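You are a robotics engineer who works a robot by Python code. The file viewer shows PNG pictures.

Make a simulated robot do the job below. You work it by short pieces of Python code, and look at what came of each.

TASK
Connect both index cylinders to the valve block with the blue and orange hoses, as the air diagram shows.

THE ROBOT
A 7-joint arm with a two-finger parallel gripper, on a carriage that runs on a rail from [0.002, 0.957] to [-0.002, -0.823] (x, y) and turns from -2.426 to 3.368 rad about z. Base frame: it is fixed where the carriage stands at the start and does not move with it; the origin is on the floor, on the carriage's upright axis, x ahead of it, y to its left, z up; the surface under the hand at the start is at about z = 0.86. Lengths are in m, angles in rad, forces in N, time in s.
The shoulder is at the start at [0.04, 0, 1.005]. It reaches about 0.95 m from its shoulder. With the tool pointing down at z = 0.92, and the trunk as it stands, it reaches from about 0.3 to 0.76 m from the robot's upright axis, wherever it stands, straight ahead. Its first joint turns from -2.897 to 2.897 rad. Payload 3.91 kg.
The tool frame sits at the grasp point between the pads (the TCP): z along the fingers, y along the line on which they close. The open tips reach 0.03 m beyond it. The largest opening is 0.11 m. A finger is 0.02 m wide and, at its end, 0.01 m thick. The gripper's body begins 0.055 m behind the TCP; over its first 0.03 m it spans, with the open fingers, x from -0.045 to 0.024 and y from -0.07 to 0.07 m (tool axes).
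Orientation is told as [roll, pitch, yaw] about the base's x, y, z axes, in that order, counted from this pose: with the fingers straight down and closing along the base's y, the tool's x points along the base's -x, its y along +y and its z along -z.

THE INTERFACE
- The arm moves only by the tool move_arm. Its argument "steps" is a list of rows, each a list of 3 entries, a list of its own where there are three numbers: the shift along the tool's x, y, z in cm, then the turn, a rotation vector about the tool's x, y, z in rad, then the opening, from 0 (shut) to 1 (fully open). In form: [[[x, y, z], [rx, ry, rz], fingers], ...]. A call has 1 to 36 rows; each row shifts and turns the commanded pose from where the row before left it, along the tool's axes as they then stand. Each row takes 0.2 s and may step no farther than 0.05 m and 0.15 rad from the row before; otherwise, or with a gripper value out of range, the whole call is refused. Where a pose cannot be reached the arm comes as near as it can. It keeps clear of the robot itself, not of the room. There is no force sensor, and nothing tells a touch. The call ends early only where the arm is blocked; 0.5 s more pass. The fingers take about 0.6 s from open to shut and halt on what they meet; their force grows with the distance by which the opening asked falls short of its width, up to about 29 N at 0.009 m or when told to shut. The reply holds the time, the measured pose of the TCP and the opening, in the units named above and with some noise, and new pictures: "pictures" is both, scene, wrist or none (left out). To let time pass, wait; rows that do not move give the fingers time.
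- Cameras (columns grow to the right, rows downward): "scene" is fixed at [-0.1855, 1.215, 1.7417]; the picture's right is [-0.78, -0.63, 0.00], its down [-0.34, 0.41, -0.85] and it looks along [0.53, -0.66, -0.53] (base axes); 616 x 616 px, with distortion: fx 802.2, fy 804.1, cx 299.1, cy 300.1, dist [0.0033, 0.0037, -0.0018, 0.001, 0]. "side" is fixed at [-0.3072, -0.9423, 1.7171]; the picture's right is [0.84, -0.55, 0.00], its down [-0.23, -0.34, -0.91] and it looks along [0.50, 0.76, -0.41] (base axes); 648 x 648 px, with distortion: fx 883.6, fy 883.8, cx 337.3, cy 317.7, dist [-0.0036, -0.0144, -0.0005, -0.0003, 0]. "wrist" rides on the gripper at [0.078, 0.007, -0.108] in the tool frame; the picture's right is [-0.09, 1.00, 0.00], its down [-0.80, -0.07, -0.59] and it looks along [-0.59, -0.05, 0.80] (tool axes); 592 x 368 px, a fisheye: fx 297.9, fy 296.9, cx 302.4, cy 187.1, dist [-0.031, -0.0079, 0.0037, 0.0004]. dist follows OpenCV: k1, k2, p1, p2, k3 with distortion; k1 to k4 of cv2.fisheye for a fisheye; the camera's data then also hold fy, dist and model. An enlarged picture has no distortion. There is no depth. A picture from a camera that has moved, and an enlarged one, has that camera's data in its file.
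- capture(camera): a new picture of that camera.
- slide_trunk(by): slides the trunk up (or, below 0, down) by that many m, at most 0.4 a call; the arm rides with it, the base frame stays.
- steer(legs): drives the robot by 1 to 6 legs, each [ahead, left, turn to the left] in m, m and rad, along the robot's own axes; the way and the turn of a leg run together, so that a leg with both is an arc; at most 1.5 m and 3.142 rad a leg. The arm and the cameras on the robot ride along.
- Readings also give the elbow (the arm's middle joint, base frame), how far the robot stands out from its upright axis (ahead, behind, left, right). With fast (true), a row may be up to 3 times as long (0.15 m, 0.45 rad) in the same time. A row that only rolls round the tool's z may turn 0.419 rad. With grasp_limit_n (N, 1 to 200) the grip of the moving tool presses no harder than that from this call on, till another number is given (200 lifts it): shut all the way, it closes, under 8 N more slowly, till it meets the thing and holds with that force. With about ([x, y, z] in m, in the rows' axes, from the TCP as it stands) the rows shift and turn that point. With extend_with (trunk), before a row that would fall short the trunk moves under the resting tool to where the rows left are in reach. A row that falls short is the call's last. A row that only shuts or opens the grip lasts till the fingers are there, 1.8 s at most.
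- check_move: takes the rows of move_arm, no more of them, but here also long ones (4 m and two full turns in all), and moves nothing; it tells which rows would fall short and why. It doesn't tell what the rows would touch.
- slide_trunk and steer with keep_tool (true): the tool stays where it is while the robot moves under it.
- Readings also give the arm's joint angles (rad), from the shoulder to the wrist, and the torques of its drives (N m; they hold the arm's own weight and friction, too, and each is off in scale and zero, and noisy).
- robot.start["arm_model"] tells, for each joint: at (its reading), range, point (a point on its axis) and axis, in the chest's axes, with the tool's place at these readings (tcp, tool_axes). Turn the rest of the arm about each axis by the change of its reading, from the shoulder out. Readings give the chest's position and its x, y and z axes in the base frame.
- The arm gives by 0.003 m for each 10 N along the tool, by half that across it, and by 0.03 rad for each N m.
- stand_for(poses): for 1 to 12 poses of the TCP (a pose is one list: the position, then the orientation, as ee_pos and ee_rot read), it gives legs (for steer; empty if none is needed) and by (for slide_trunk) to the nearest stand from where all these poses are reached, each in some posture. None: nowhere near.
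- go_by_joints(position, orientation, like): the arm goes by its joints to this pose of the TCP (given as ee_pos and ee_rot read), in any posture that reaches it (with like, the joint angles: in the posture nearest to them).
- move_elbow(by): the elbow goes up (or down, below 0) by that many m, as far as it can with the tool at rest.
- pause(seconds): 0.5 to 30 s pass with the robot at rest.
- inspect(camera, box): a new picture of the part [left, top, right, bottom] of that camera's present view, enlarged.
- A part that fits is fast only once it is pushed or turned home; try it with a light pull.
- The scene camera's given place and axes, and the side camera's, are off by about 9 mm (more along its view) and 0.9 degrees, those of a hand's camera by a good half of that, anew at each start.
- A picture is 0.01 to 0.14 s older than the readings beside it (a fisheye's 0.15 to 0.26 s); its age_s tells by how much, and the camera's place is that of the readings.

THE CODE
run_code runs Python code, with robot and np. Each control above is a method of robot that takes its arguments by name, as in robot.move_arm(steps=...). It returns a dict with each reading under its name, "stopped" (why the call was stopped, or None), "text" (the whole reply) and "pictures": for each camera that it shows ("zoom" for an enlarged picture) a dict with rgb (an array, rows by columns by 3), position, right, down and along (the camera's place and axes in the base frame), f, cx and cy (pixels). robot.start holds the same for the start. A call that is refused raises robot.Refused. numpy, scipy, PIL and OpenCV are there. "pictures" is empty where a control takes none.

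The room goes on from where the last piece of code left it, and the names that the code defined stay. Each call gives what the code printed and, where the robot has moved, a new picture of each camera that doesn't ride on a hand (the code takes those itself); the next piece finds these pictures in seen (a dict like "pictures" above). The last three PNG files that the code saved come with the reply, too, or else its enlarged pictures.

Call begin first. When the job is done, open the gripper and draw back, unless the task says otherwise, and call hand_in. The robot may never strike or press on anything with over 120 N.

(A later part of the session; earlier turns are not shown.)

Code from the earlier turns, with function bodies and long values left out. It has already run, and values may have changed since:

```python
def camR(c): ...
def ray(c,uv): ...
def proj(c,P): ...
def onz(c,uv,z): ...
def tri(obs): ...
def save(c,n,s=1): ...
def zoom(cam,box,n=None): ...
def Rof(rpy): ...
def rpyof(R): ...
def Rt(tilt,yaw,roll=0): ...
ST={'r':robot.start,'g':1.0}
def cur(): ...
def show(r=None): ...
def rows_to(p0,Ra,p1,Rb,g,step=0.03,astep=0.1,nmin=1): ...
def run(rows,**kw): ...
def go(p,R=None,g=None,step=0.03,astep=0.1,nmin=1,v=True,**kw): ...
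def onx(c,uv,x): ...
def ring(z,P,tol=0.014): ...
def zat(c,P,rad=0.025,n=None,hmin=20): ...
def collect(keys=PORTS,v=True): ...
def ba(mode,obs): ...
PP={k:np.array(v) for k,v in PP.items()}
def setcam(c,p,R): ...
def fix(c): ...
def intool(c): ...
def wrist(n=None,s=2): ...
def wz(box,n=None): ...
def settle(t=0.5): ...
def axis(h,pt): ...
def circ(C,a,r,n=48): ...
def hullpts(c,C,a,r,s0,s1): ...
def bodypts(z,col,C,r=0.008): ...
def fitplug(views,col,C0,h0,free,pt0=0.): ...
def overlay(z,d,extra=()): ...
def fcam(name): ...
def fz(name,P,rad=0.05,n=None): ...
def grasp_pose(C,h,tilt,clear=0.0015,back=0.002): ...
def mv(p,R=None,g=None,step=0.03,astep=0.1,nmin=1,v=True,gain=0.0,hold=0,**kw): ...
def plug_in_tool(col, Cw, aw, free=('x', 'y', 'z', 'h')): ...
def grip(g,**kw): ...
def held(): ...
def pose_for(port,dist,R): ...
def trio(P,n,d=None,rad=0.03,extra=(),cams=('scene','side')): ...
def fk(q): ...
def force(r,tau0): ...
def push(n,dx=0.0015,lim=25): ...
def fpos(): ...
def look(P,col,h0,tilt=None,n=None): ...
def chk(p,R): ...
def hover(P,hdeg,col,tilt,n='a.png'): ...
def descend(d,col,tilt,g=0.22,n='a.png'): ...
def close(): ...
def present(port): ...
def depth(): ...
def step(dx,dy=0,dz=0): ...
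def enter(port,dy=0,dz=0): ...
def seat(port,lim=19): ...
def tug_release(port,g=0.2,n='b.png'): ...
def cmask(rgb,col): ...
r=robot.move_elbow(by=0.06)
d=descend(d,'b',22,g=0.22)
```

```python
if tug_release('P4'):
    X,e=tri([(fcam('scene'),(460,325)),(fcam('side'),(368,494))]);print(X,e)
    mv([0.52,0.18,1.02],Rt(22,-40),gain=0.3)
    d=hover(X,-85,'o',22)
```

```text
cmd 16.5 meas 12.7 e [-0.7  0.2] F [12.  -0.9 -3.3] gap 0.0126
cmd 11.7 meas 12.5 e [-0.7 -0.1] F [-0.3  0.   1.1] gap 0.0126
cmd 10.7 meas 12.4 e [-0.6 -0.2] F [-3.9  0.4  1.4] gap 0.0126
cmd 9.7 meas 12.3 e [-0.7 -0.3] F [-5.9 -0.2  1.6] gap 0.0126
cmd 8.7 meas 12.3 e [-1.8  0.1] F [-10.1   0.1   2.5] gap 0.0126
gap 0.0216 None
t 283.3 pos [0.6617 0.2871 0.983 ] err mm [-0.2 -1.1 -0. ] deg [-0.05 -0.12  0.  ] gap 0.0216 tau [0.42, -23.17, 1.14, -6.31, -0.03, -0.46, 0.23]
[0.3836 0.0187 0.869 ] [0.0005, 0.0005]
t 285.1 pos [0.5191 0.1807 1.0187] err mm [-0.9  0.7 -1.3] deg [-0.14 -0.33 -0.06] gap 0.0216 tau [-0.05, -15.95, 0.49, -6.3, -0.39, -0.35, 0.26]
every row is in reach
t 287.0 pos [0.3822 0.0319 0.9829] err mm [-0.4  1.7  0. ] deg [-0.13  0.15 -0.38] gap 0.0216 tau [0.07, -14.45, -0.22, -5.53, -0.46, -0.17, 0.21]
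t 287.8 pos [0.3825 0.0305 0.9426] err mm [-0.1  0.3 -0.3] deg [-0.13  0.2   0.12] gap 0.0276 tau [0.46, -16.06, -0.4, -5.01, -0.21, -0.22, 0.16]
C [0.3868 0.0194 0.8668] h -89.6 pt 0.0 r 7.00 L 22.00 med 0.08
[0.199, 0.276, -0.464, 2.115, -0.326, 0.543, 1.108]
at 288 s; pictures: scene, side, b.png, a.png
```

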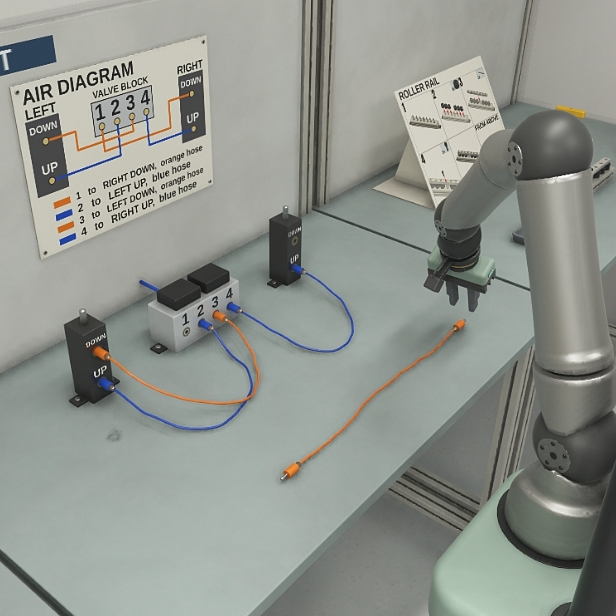

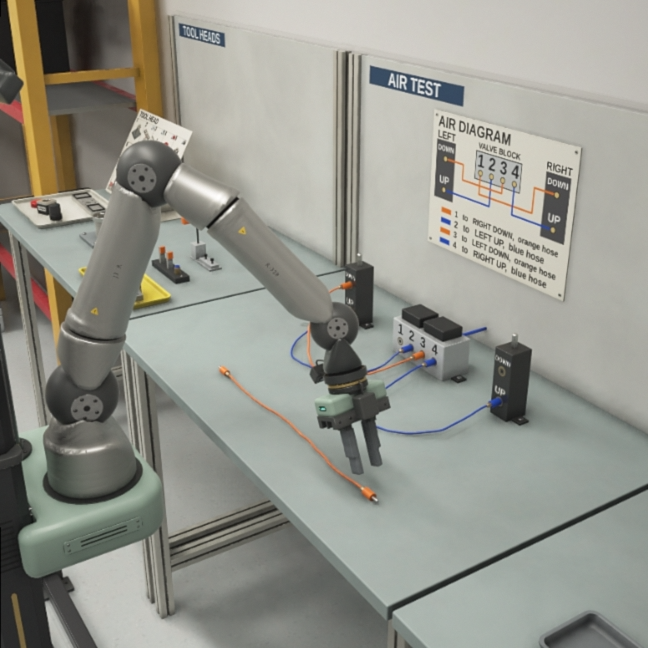

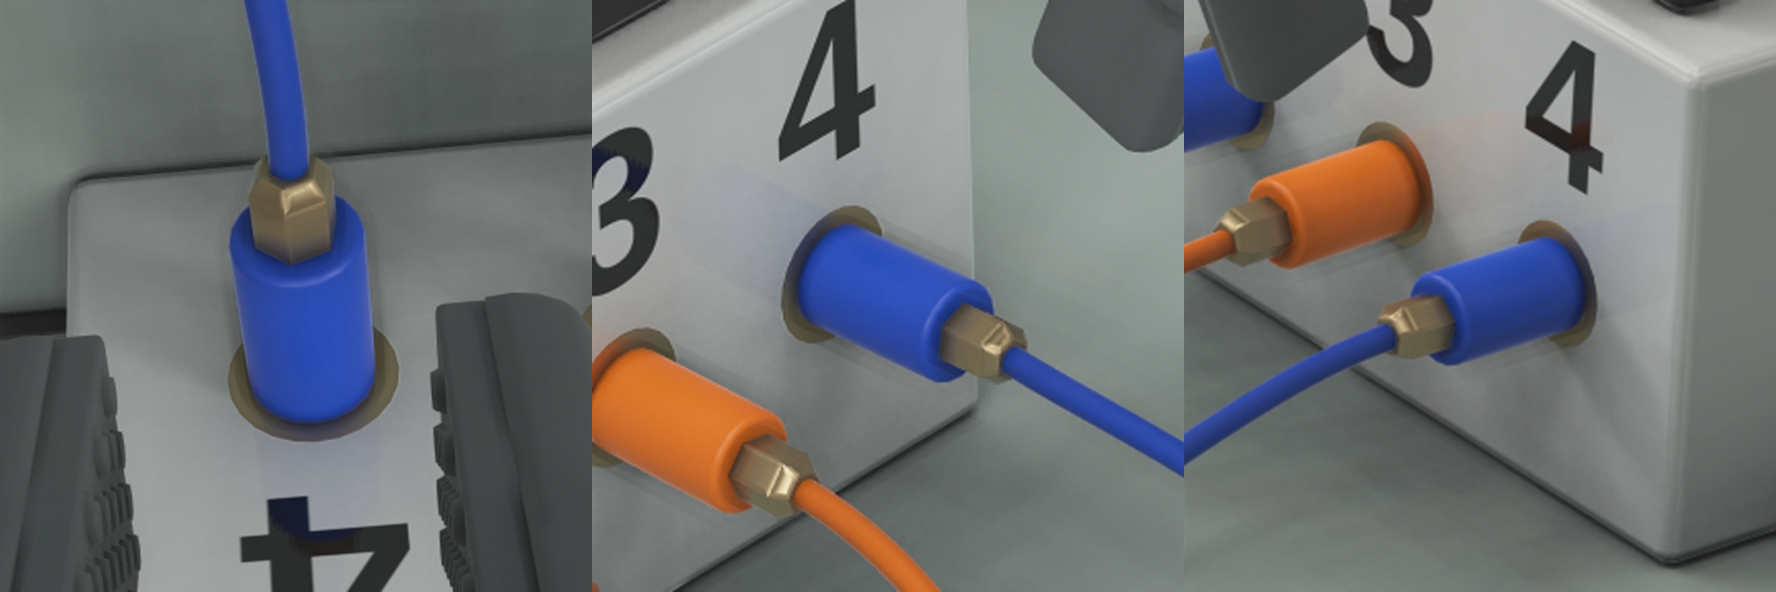

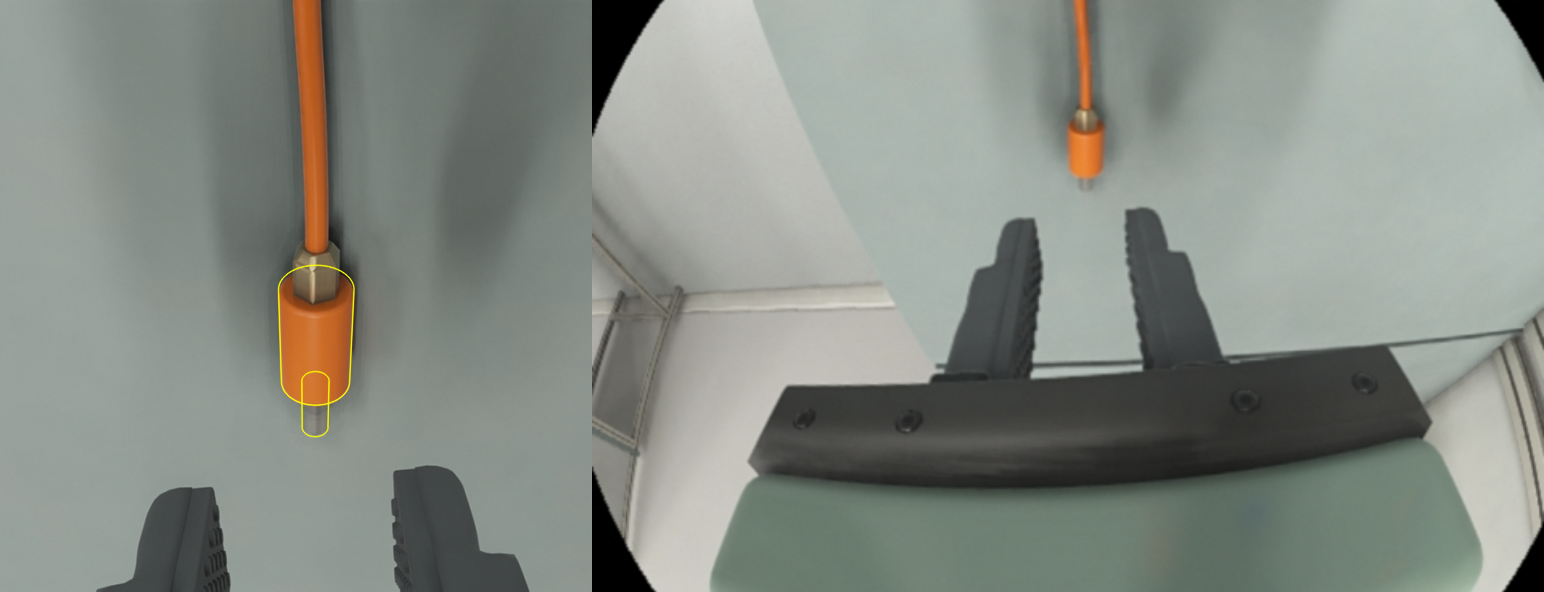

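```python
d=descend(d,'o',22,g=0.22)
```

```text
t 289.5 pos [0.3869 0.0306 0.9087] err mm [ 0.2 -0.3  0.3] deg [-0.12  0.26  0.03] gap 0.0247 tau [0.49, -17.61, -0.77, -4.36, -0.25, -0.33, 0.16]
C [0.3865 0.0195 0.8668] h -89.8 pt 0.0 r 7.00 L 22.00 med 0.09
t 291.1 pos [0.3861 0.0309 0.8921] err mm [-0.4 -0.1 -0.3] deg [ 0.06 -0.05 -0.22] gap 0.0247 tau [0.21, -17.73, -0.91, -4.4, -0.32, -0.18, 0.14]
C [0.3864 0.0186 0.8668] h -89.5 pt 0.0 r 7.00 L 22.00 med 0.08
{'col': 'o', 'C': array([-0.0019, -0.0002,  0.0283]), 'a': array([-0.9272,  0.0052,  0.3746]), 'tilt': 22}
at 291 s; pictures: scene, side, a.png
```

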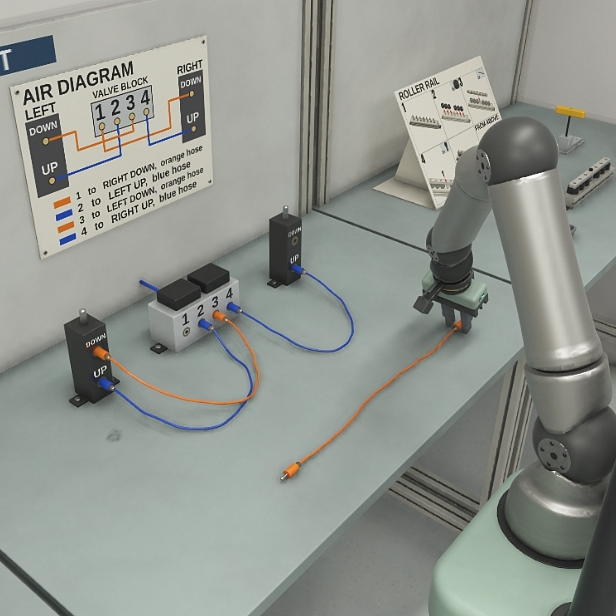

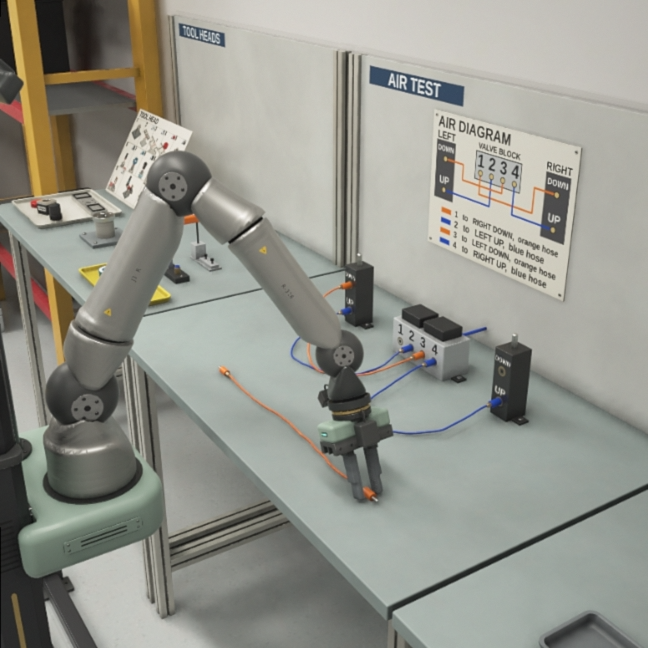

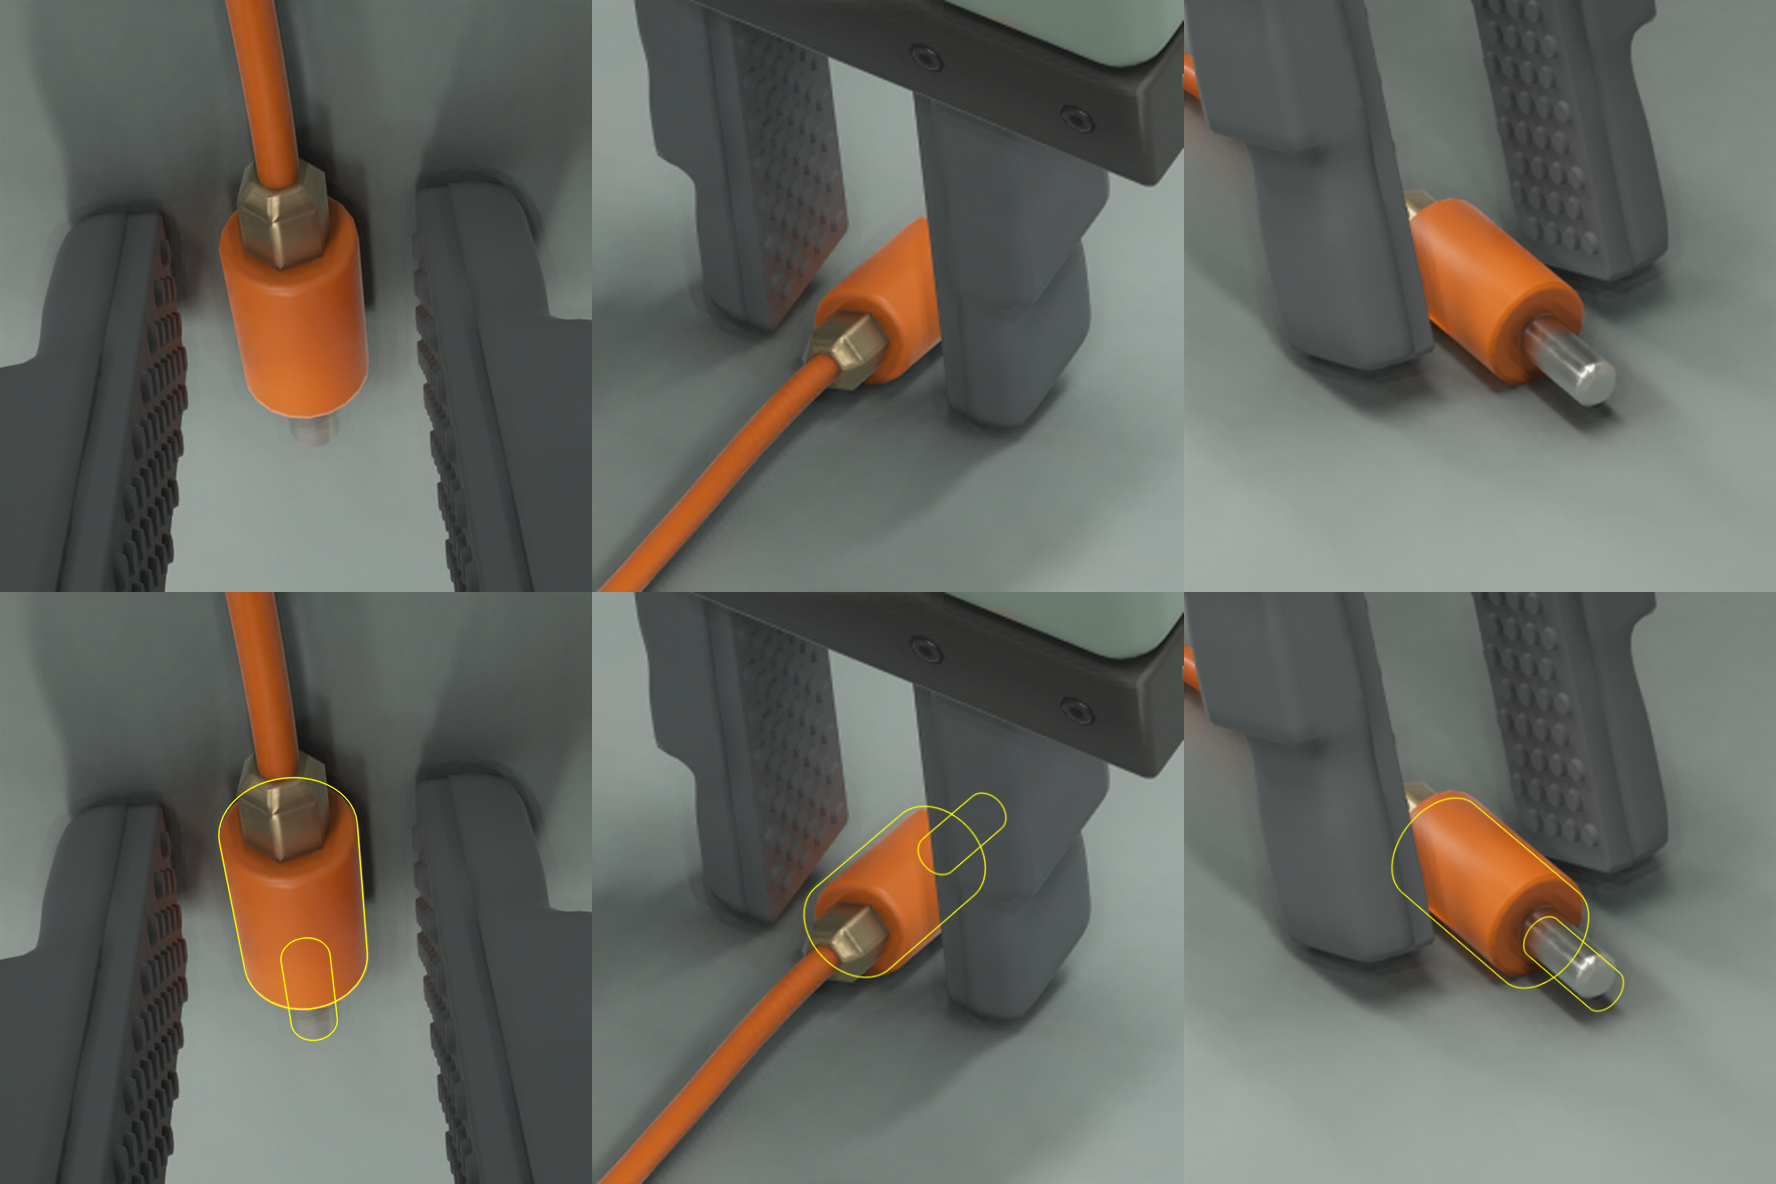

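```python
close()
mv(ST['cp']+[0.005,0.005,0.05],step=0.012,v=False)
mv([0.46,0.05,1.0],Rt(22,-65),step=0.015,astep=0.08,gain=0.3)
mv([0.55,0.075,1.01],Rt(22,-35),step=0.015,astep=0.08,gain=0.3)
mv([0.62,0.09,1.0],Rt(22,-10),step=0.015,astep=0.08,gain=0.3)
Z=present('RD');print(held()['tip']-PP['RD'])
```

```text
gap 0.0183 None
gap 0.0126 None
t 296.1 pos [0.4601 0.0496 1.0014] err mm [ 0.1 -0.4  1.4] deg [ 0.42 -0.1  -0.38] gap 0.0126 tau [-0.35, -17.67, 0.04, -5.95, -0.14, -0.39, 0.23]
t 298.0 pos [0.5498 0.0748 1.0095] err mm [-0.2 -0.2 -0.5] deg [ 0.29 -0.14  0.06] gap 0.0126 tau [0.36, -20.61, 0.42, -5.97, -0.02, -0.62, 0.22]
t 299.6 pos [0.6198 0.0904 0.999 ] err mm [-0.2  0.4 -1. ] deg [ 0.11 -0.31  0.04] gap 0.0126 tau [0.46, -24.21, 1.45, -6.09, 0.12, -0.58, 0.14]
t 300.6 pos [0.6639 0.0957 0.9848] err mm [0.3 0.7 0.8] deg [-0.05 -0.   -0.19] gap 0.0126 tau [0.61, -26.05, 1.6, -6.07, 0.23, -0.55, 0.1]
t 301.8 pos [0.6877 0.095  0.9835] err mm [-0.9  0.  -0.5] deg [-0.05 -0.   -0.19] gap 0.0126 tau [0.51, -27.72, 1.53, -5.98, 0.15, -0.57, 0.09]
[-0.0103 -0.     -0.0001]
at 302 s; pictures: scene, side, a.png
```

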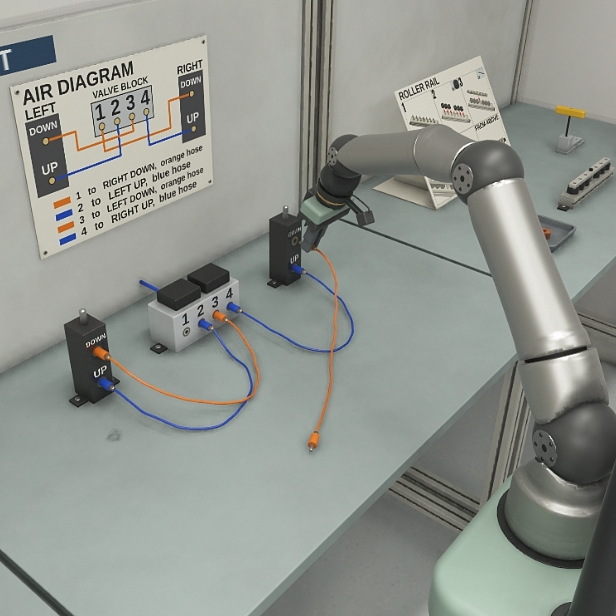

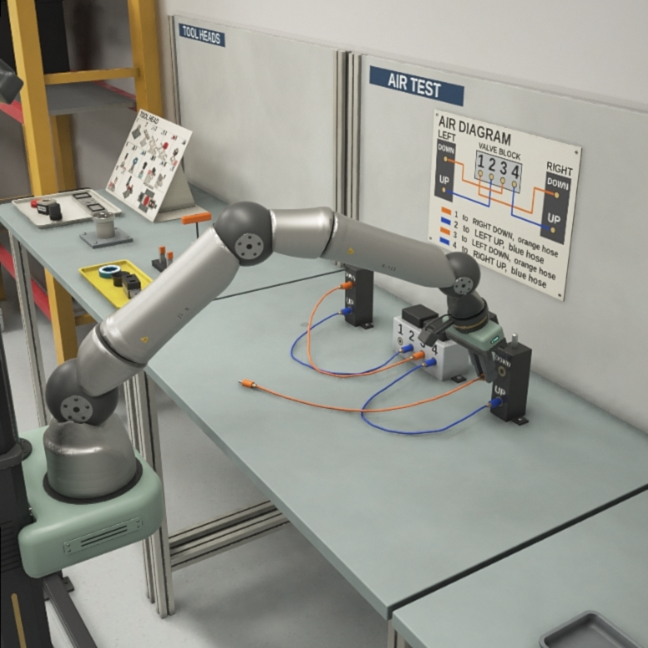

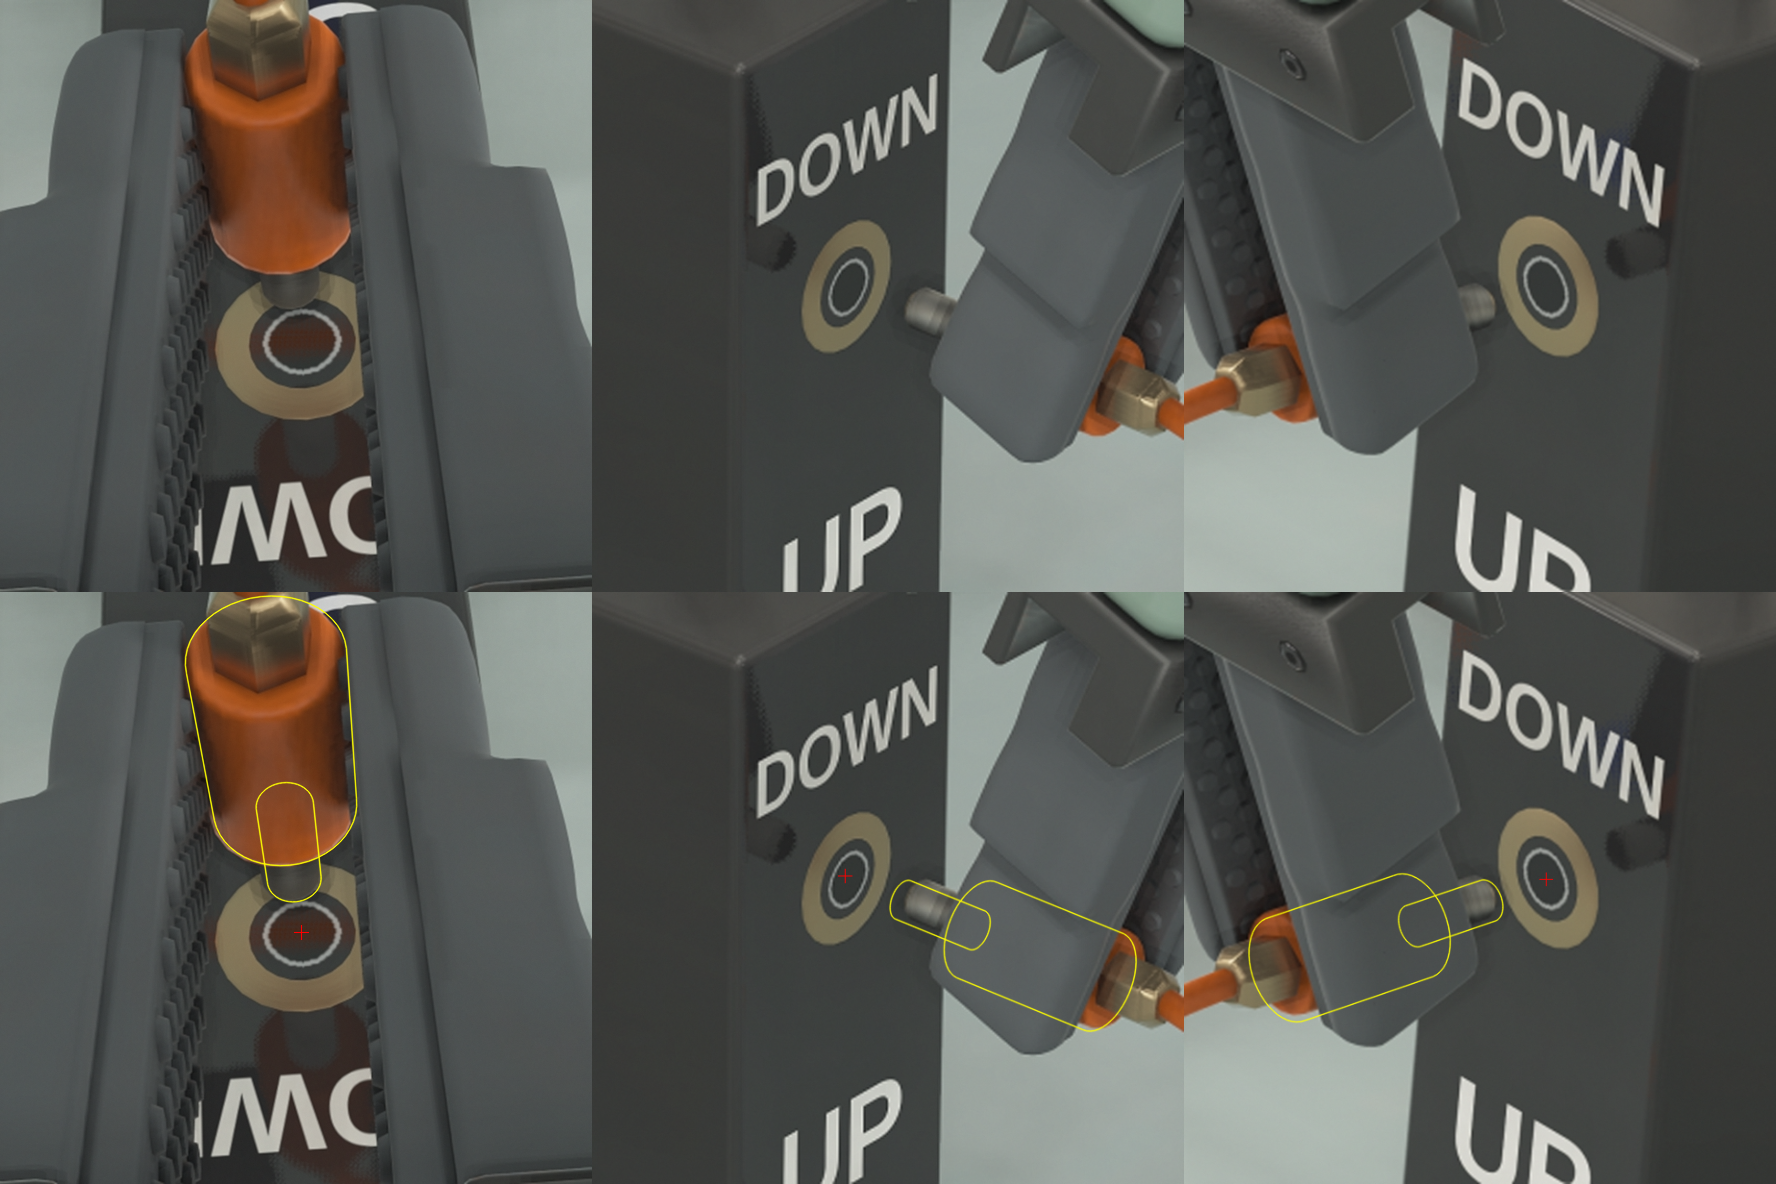

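```python
if enter('RD',dy=0.0003,dz=-0.0007): Z=seat('RD')
else: Z=trio(PP['RD']-[0.010,0,0],'a.png')
```

```text
cmd -0.5 meas 0.3 e [0.6 0.3] F [-0.3  0.1  0.3] gap 0.0126
cmd 1.3 meas 2.2 e [ 0.2 -0.4] F [-0.3  0.1  0.2] gap 0.0126
cmd 3.1 meas 3.6 e [0.1 0.2] F [ 0.9 -0.8  2.3] gap 0.0126
cmd 4.9 meas 4.6 e [ 0.6 -0.2] F [ 2.3 -0.9  2.5] gap 0.0126
cmd 6.7 meas 6.0 e [1.4 0.1] F [ 4.3 -1.3  0.5] gap 0.0126
cmd 8.5 meas 6.7 e [ 0.8 -0.7] F [ 3.1 -1.1  0.5] gap 0.0126
cmd 9.7 meas 8.3 e [-0.5 -0.7] F [ 5.3 -1.8  0.7] gap 0.0126
cmd 10.9 meas 8.8 e [-0.6 -0.6] F [ 7.4 -2.   2.5] gap 0.0126
cmd 12.1 meas 9.3 e [ 1.2 -0.2] F [ 9.5 -2.6  1.4] gap 0.0126
cmd 13.3 meas 9.7 e [ 1.2 -0.2] F [11.  -2.6  1.1] gap 0.0126
cmd 14.5 meas 10.4 e [-0.1  0.5] F [11.  -2.6  0.8] gap 0.0126
cmd 15.7 meas 11.8 e [ 0.  -0.6] F [10.4 -2.9  0.7] gap 0.0126
cmd 16.9 meas 13.1 e [0.4 0.1] F [ 9.8 -2.4  0.6] gap 0.0126
cmd 18.1 meas 13.6 e [0.3 0.1] F [10.6 -2.6  0.6] gap 0.0126
cmd 19.3 meas 13.7 e [0.2 0.2] F [14.7 -3.1  0.7] gap 0.0126
cmd 20.5 meas 13.8 e [0.3 0.2] F [16.6 -2.9  0.4] gap 0.0126
at 313 s; pictures: scene, side, a.png
```

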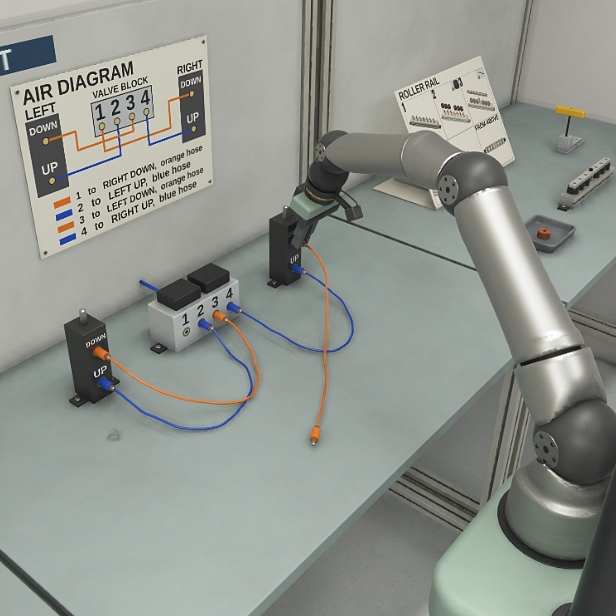

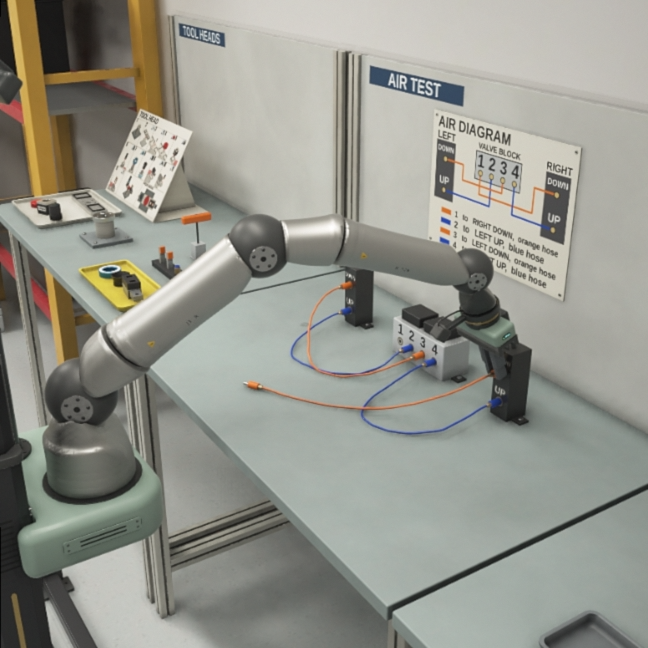

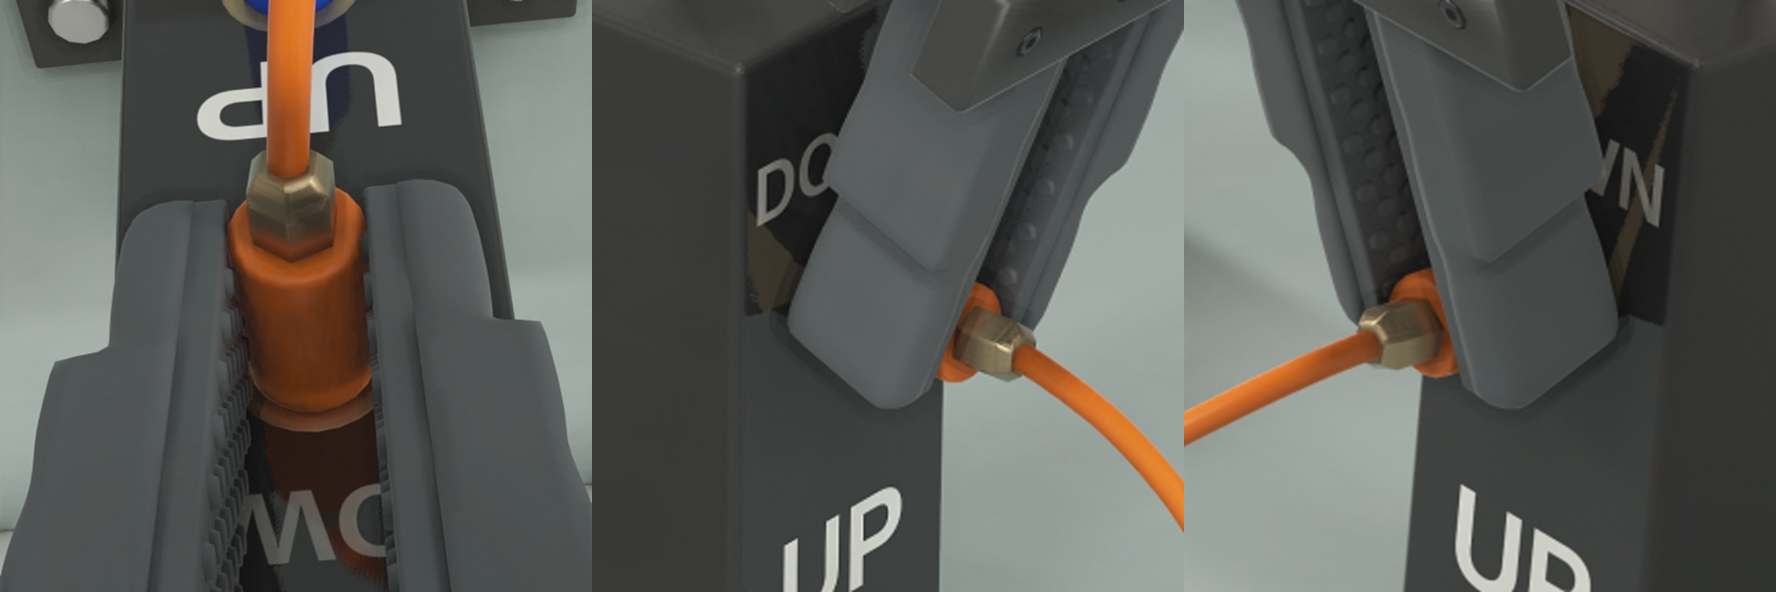

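```python
if tug_release('RD'):
    X,e=tri([(fcam('scene'),(316,434)),(fcam('side'),(253,385))]);print(X,e)
    mv([0.52,0.28,1.05],Rt(22,55),gain=0.3)
    d=hover(X,130,'o',22)
```

```text
cmd 18.5 meas 13.7 e [0.3 0.1] F [12.  -2.6  0.5] gap 0.0126
cmd 12.7 meas 13.3 e [ 0.4 -0.3] F [-4.7  0.9  3.6] gap 0.0126
cmd 11.7 meas 13.3 e [ 0.4 -0.3] F [-6.4  0.4  3.9] gap 0.0126
gap 0.0227 None
t 318.4 pos [0.6616 0.0946 1.0457] err mm [-0.3 -0.7  0.6] deg [-0.04 -0.17 -0.14] gap 0.0227 tau [0.15, -24.69, 1.49, -6.66, 0.16, -0.37, 0.16]
[0.4001 0.441  0.8702] [0.0002, 0.0002]
t 320.8 pos [0.52   0.2788 1.0511] err mm [ 0.  -1.2  1.1] deg [ 0.14 -0.1   0.18] gap 0.0227 tau [0.42, -16.74, 1.9, -5.94, 0.54, -0.05, 0.18]
every row is in reach
t 323.5 pos [0.4075 0.4321 0.9812] err mm [ 0.  -0.1 -1.7] deg [-0.13 -0.11  0.35] gap 0.0227 tau [0.36, -13.48, 2.24, -5.08, 0.44, 0.31, 0.19]
t 324.4 pos [0.4052 0.4315 0.9429] err mm [-2.3 -0.7  0. ] deg [-0.15  0.01 -0.07] gap 0.0275 tau [0.33, -14.83, 2.39, -4.43, 0.48, 0.09, 0.22]
C [0.4048 0.4419 0.8668] h 120.0 pt 0.0 r 7.00 L 22.00 med 0.09
[0.611, 0.358, 0.798, 2.096, 0.091, 0.99, -2.147]
at 324 s; pictures: scene, side, b.png, a.png
```

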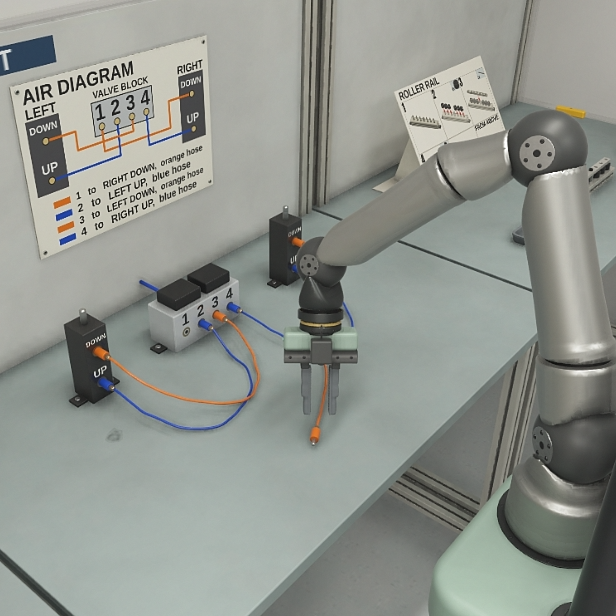

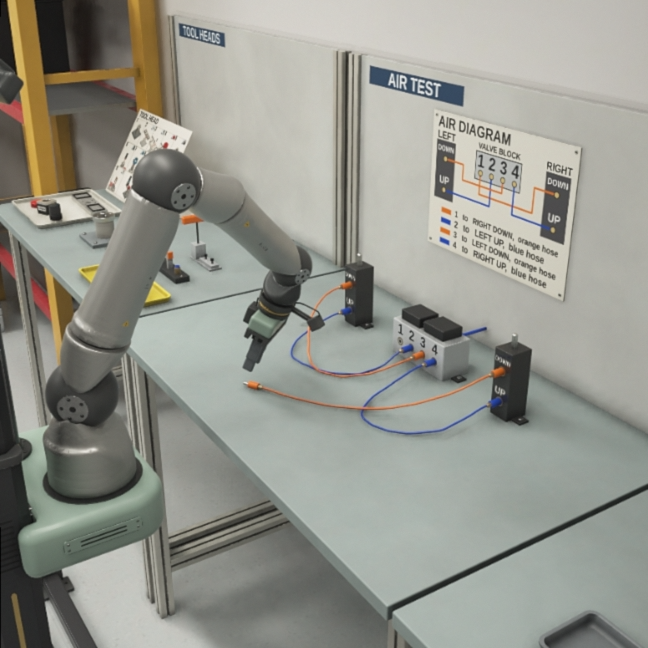

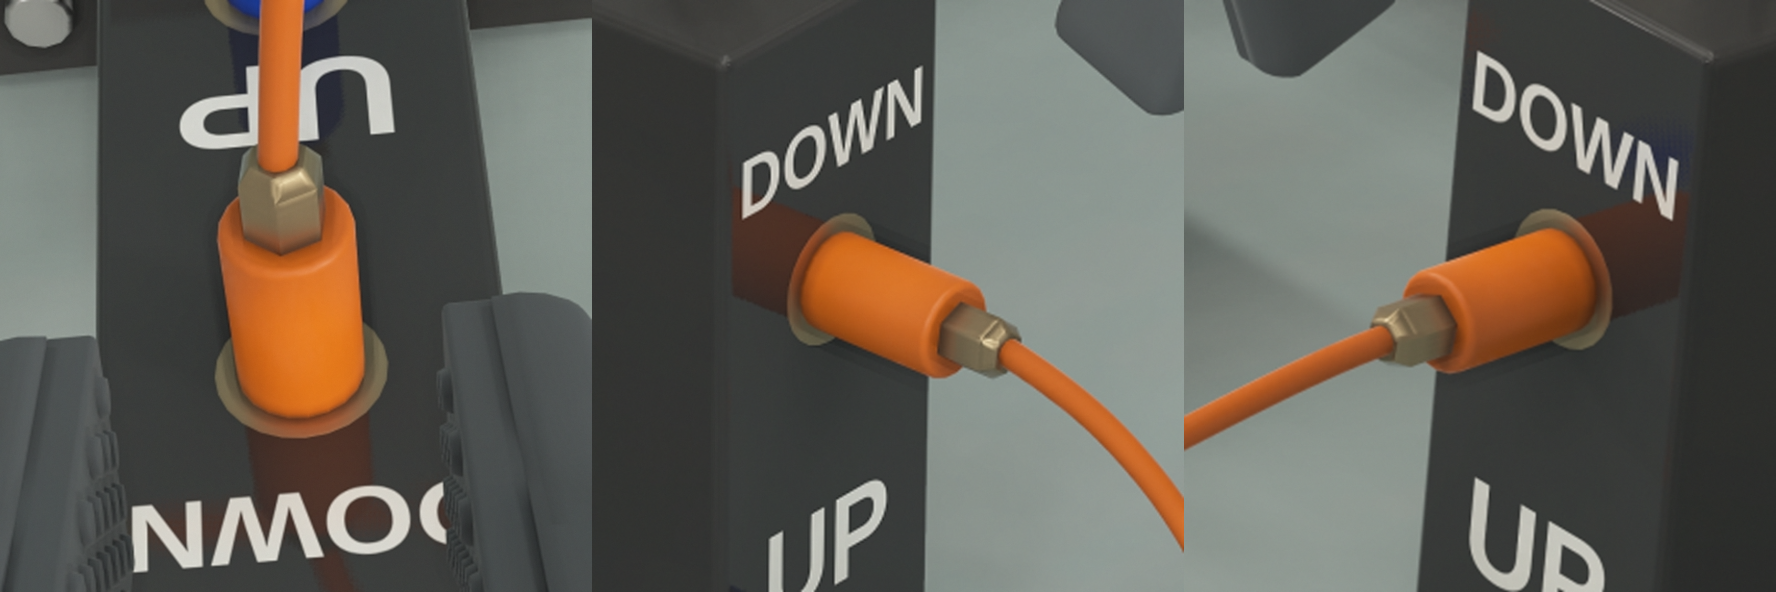

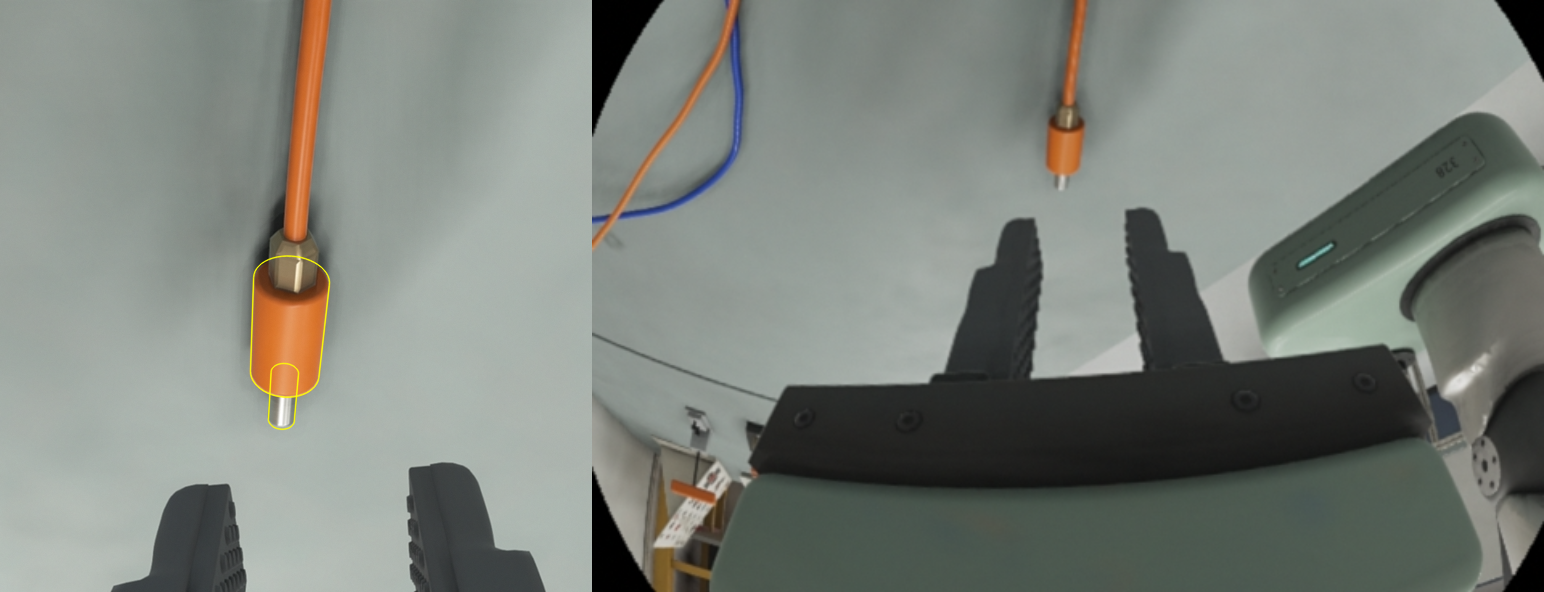

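```python
d=descend(d,'o',22,g=0.22)
```

```text
t 326.3 pos [0.4097 0.4334 0.9077] err mm [-0.9  1.4 -0.7] deg [-0.06  0.21  0.41] gap 0.0243 tau [0.05, -15.05, 2.77, -4.27, 0.27, 0.11, 0.17]
C [0.4051 0.4409 0.8668] h 120.1 pt 0.0 r 7.00 L 22.00 med 0.15
t 328.0 pos [0.4111 0.4313 0.8925] err mm [0.2 0.4 0.1] deg [-0.08  0.14 -0.37] gap 0.0243 tau [0.08, -15.72, 2.63, -3.81, 0.31, 0.15, 0.21]
C [0.405  0.441  0.8668] h 120.9 pt 0.0 r 7.00 L 22.00 med 0.16
{'col': 'o', 'C': array([-0.0012,  0.    ,  0.028 ]), 'a': array([-0.9271,  0.0142,  0.3746]), 'tilt': 22}
at 328 s; pictures: scene, side, a.png
```

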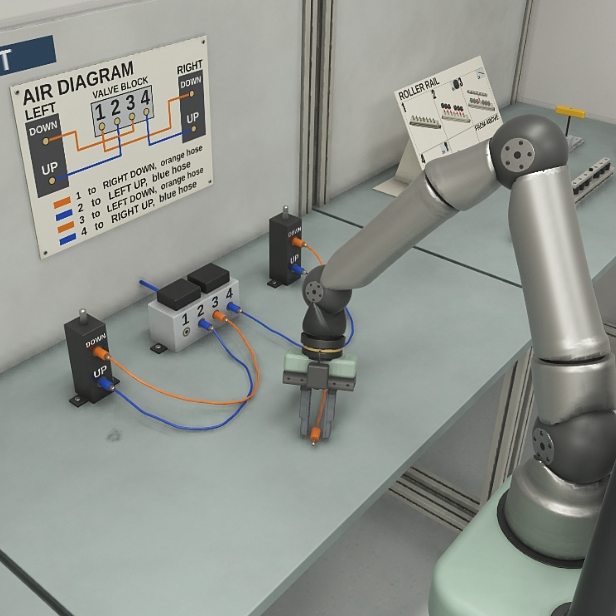

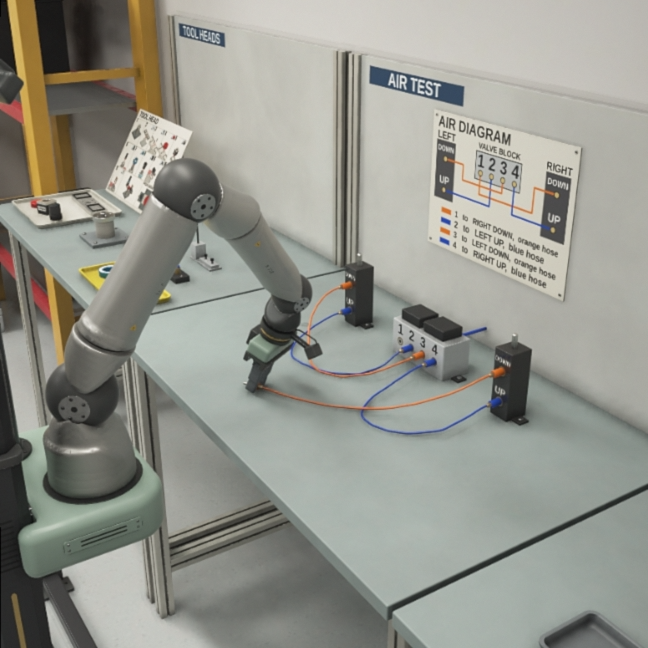

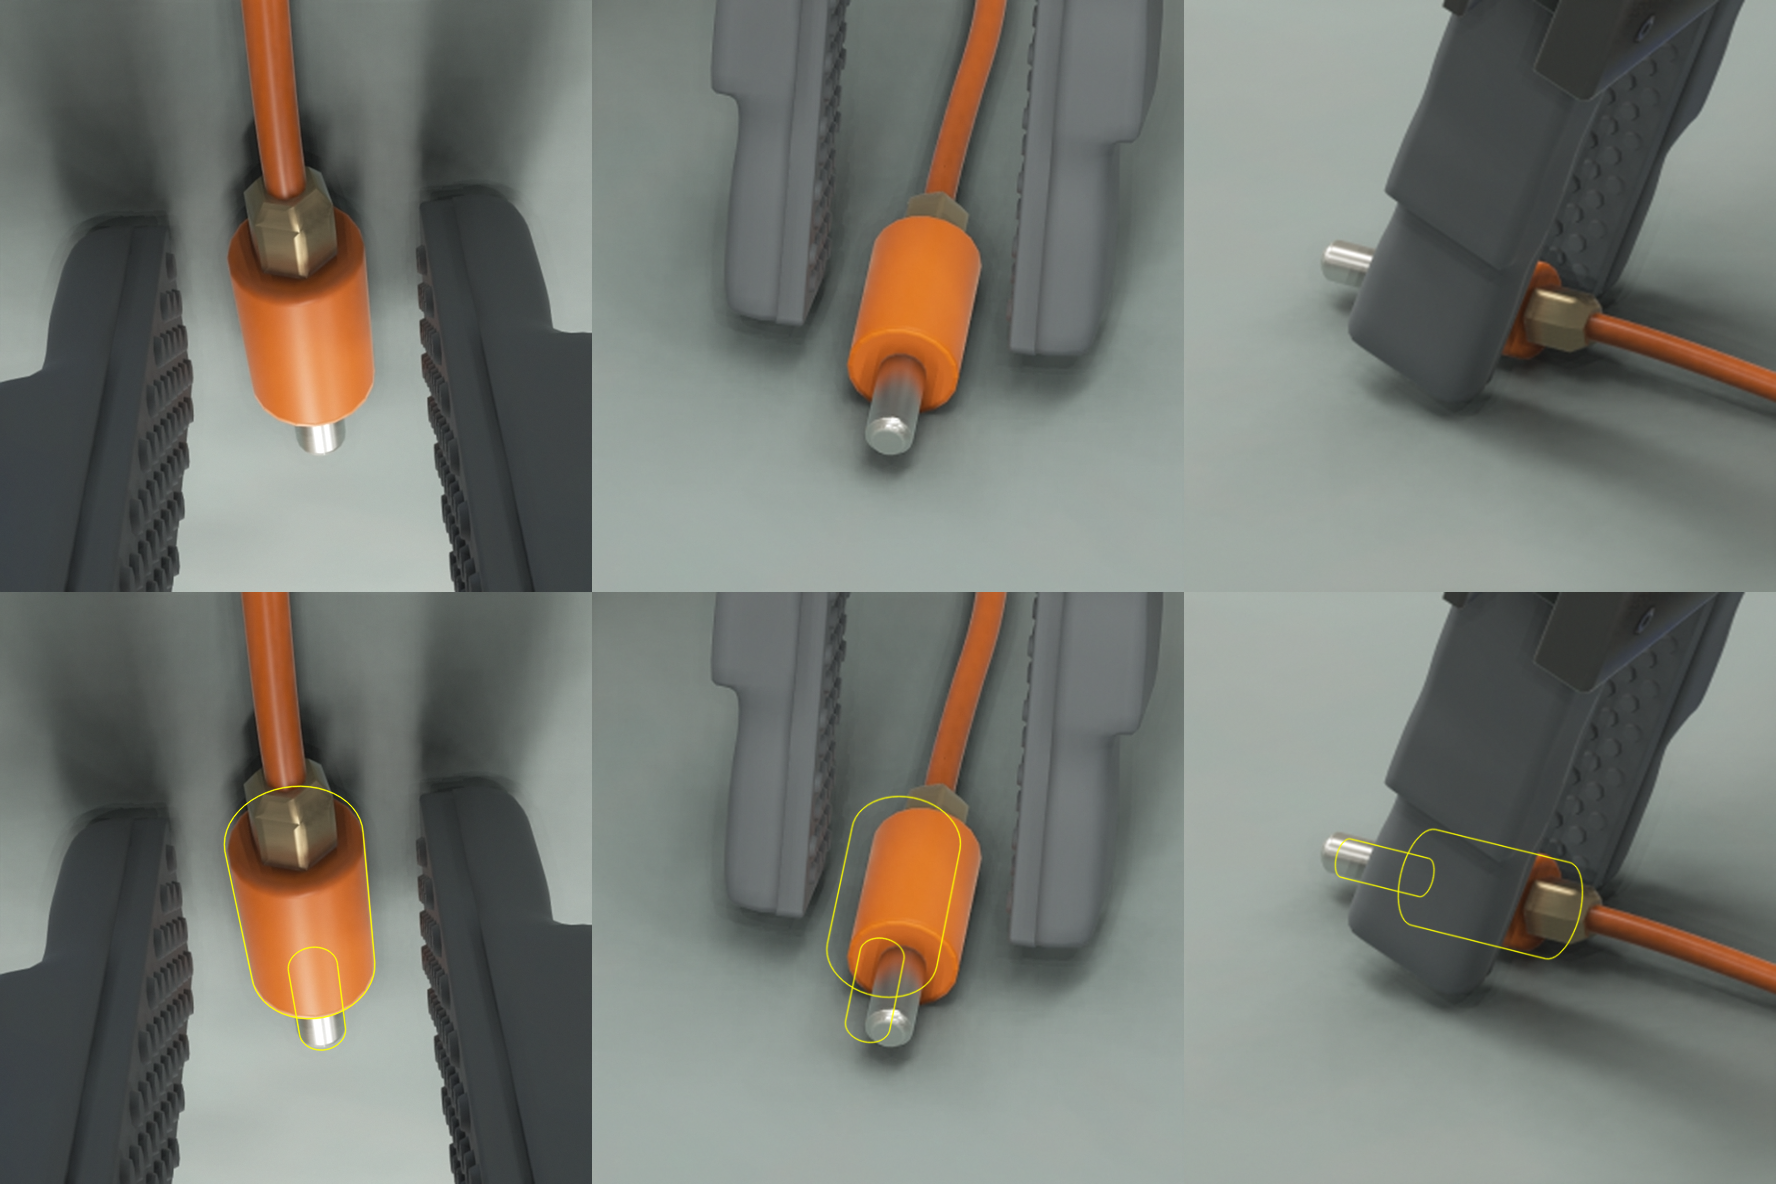

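```python
close()
mv(ST['cp']+[0.02,-0.025,0.05],step=0.012,v=False)
mv([0.51,0.39,0.99],Rt(22,75),step=0.015,astep=0.08,gain=0.3)
mv([0.60,0.40,0.985],Rt(22,25),step=0.015,astep=0.08,gain=0.3)
mv([0.655,0.404,0.96],Rt(22,0),step=0.015,astep=0.08,gain=0.3)
Z=present('P1');print(held()['tip']-PP['P1'])
```

```text
gap 0.0184 None
gap 0.0127 None
t 333.5 pos [0.5096 0.3892 0.9908] err mm [-0.4 -0.8  0.8] deg [-0.33 -0.13 -0.2 ] gap 0.0126 tau [0.61, -16.83, 2.12, -5.37, 0.51, -0.2, 0.09]
t 336.5 pos [0.6002 0.3992 0.9838] err mm [ 0.2 -0.8 -1.2] deg [0.   0.12 0.35] gap 0.0126 tau [0.1, -20.17, 1.6, -5.41, 0.12, -0.42, 0.12]
t 338.2 pos [0.6544 0.4033 0.9585] err mm [-0.6 -0.7 -1.5] deg [-0.    0.06  0.06] gap 0.0126 tau [0.17, -23.75, 0.95, -5.54, -0.02, -0.57, 0.15]
t 338.9 pos [0.6636 0.402  0.9205] err mm [-0.8 -0.3 -0.6] deg [ 0.11 -0.12 -0.19] gap 0.0126 tau [-0.12, -23.33, 0.43, -5.5, -0.18, -0.58, 0.2]
t 340.4 pos [0.6894 0.4035 0.9222] err mm [0.  1.2 1.1] deg [ 0.05 -0.12 -0.32] gap 0.0126 tau [-0.02, -25.99, 0.18, -5.5, -0.15, -0.54, 0.22]
[-0.01    0.0003  0.0004]
at 340 s; pictures: scene, side, a.png
```

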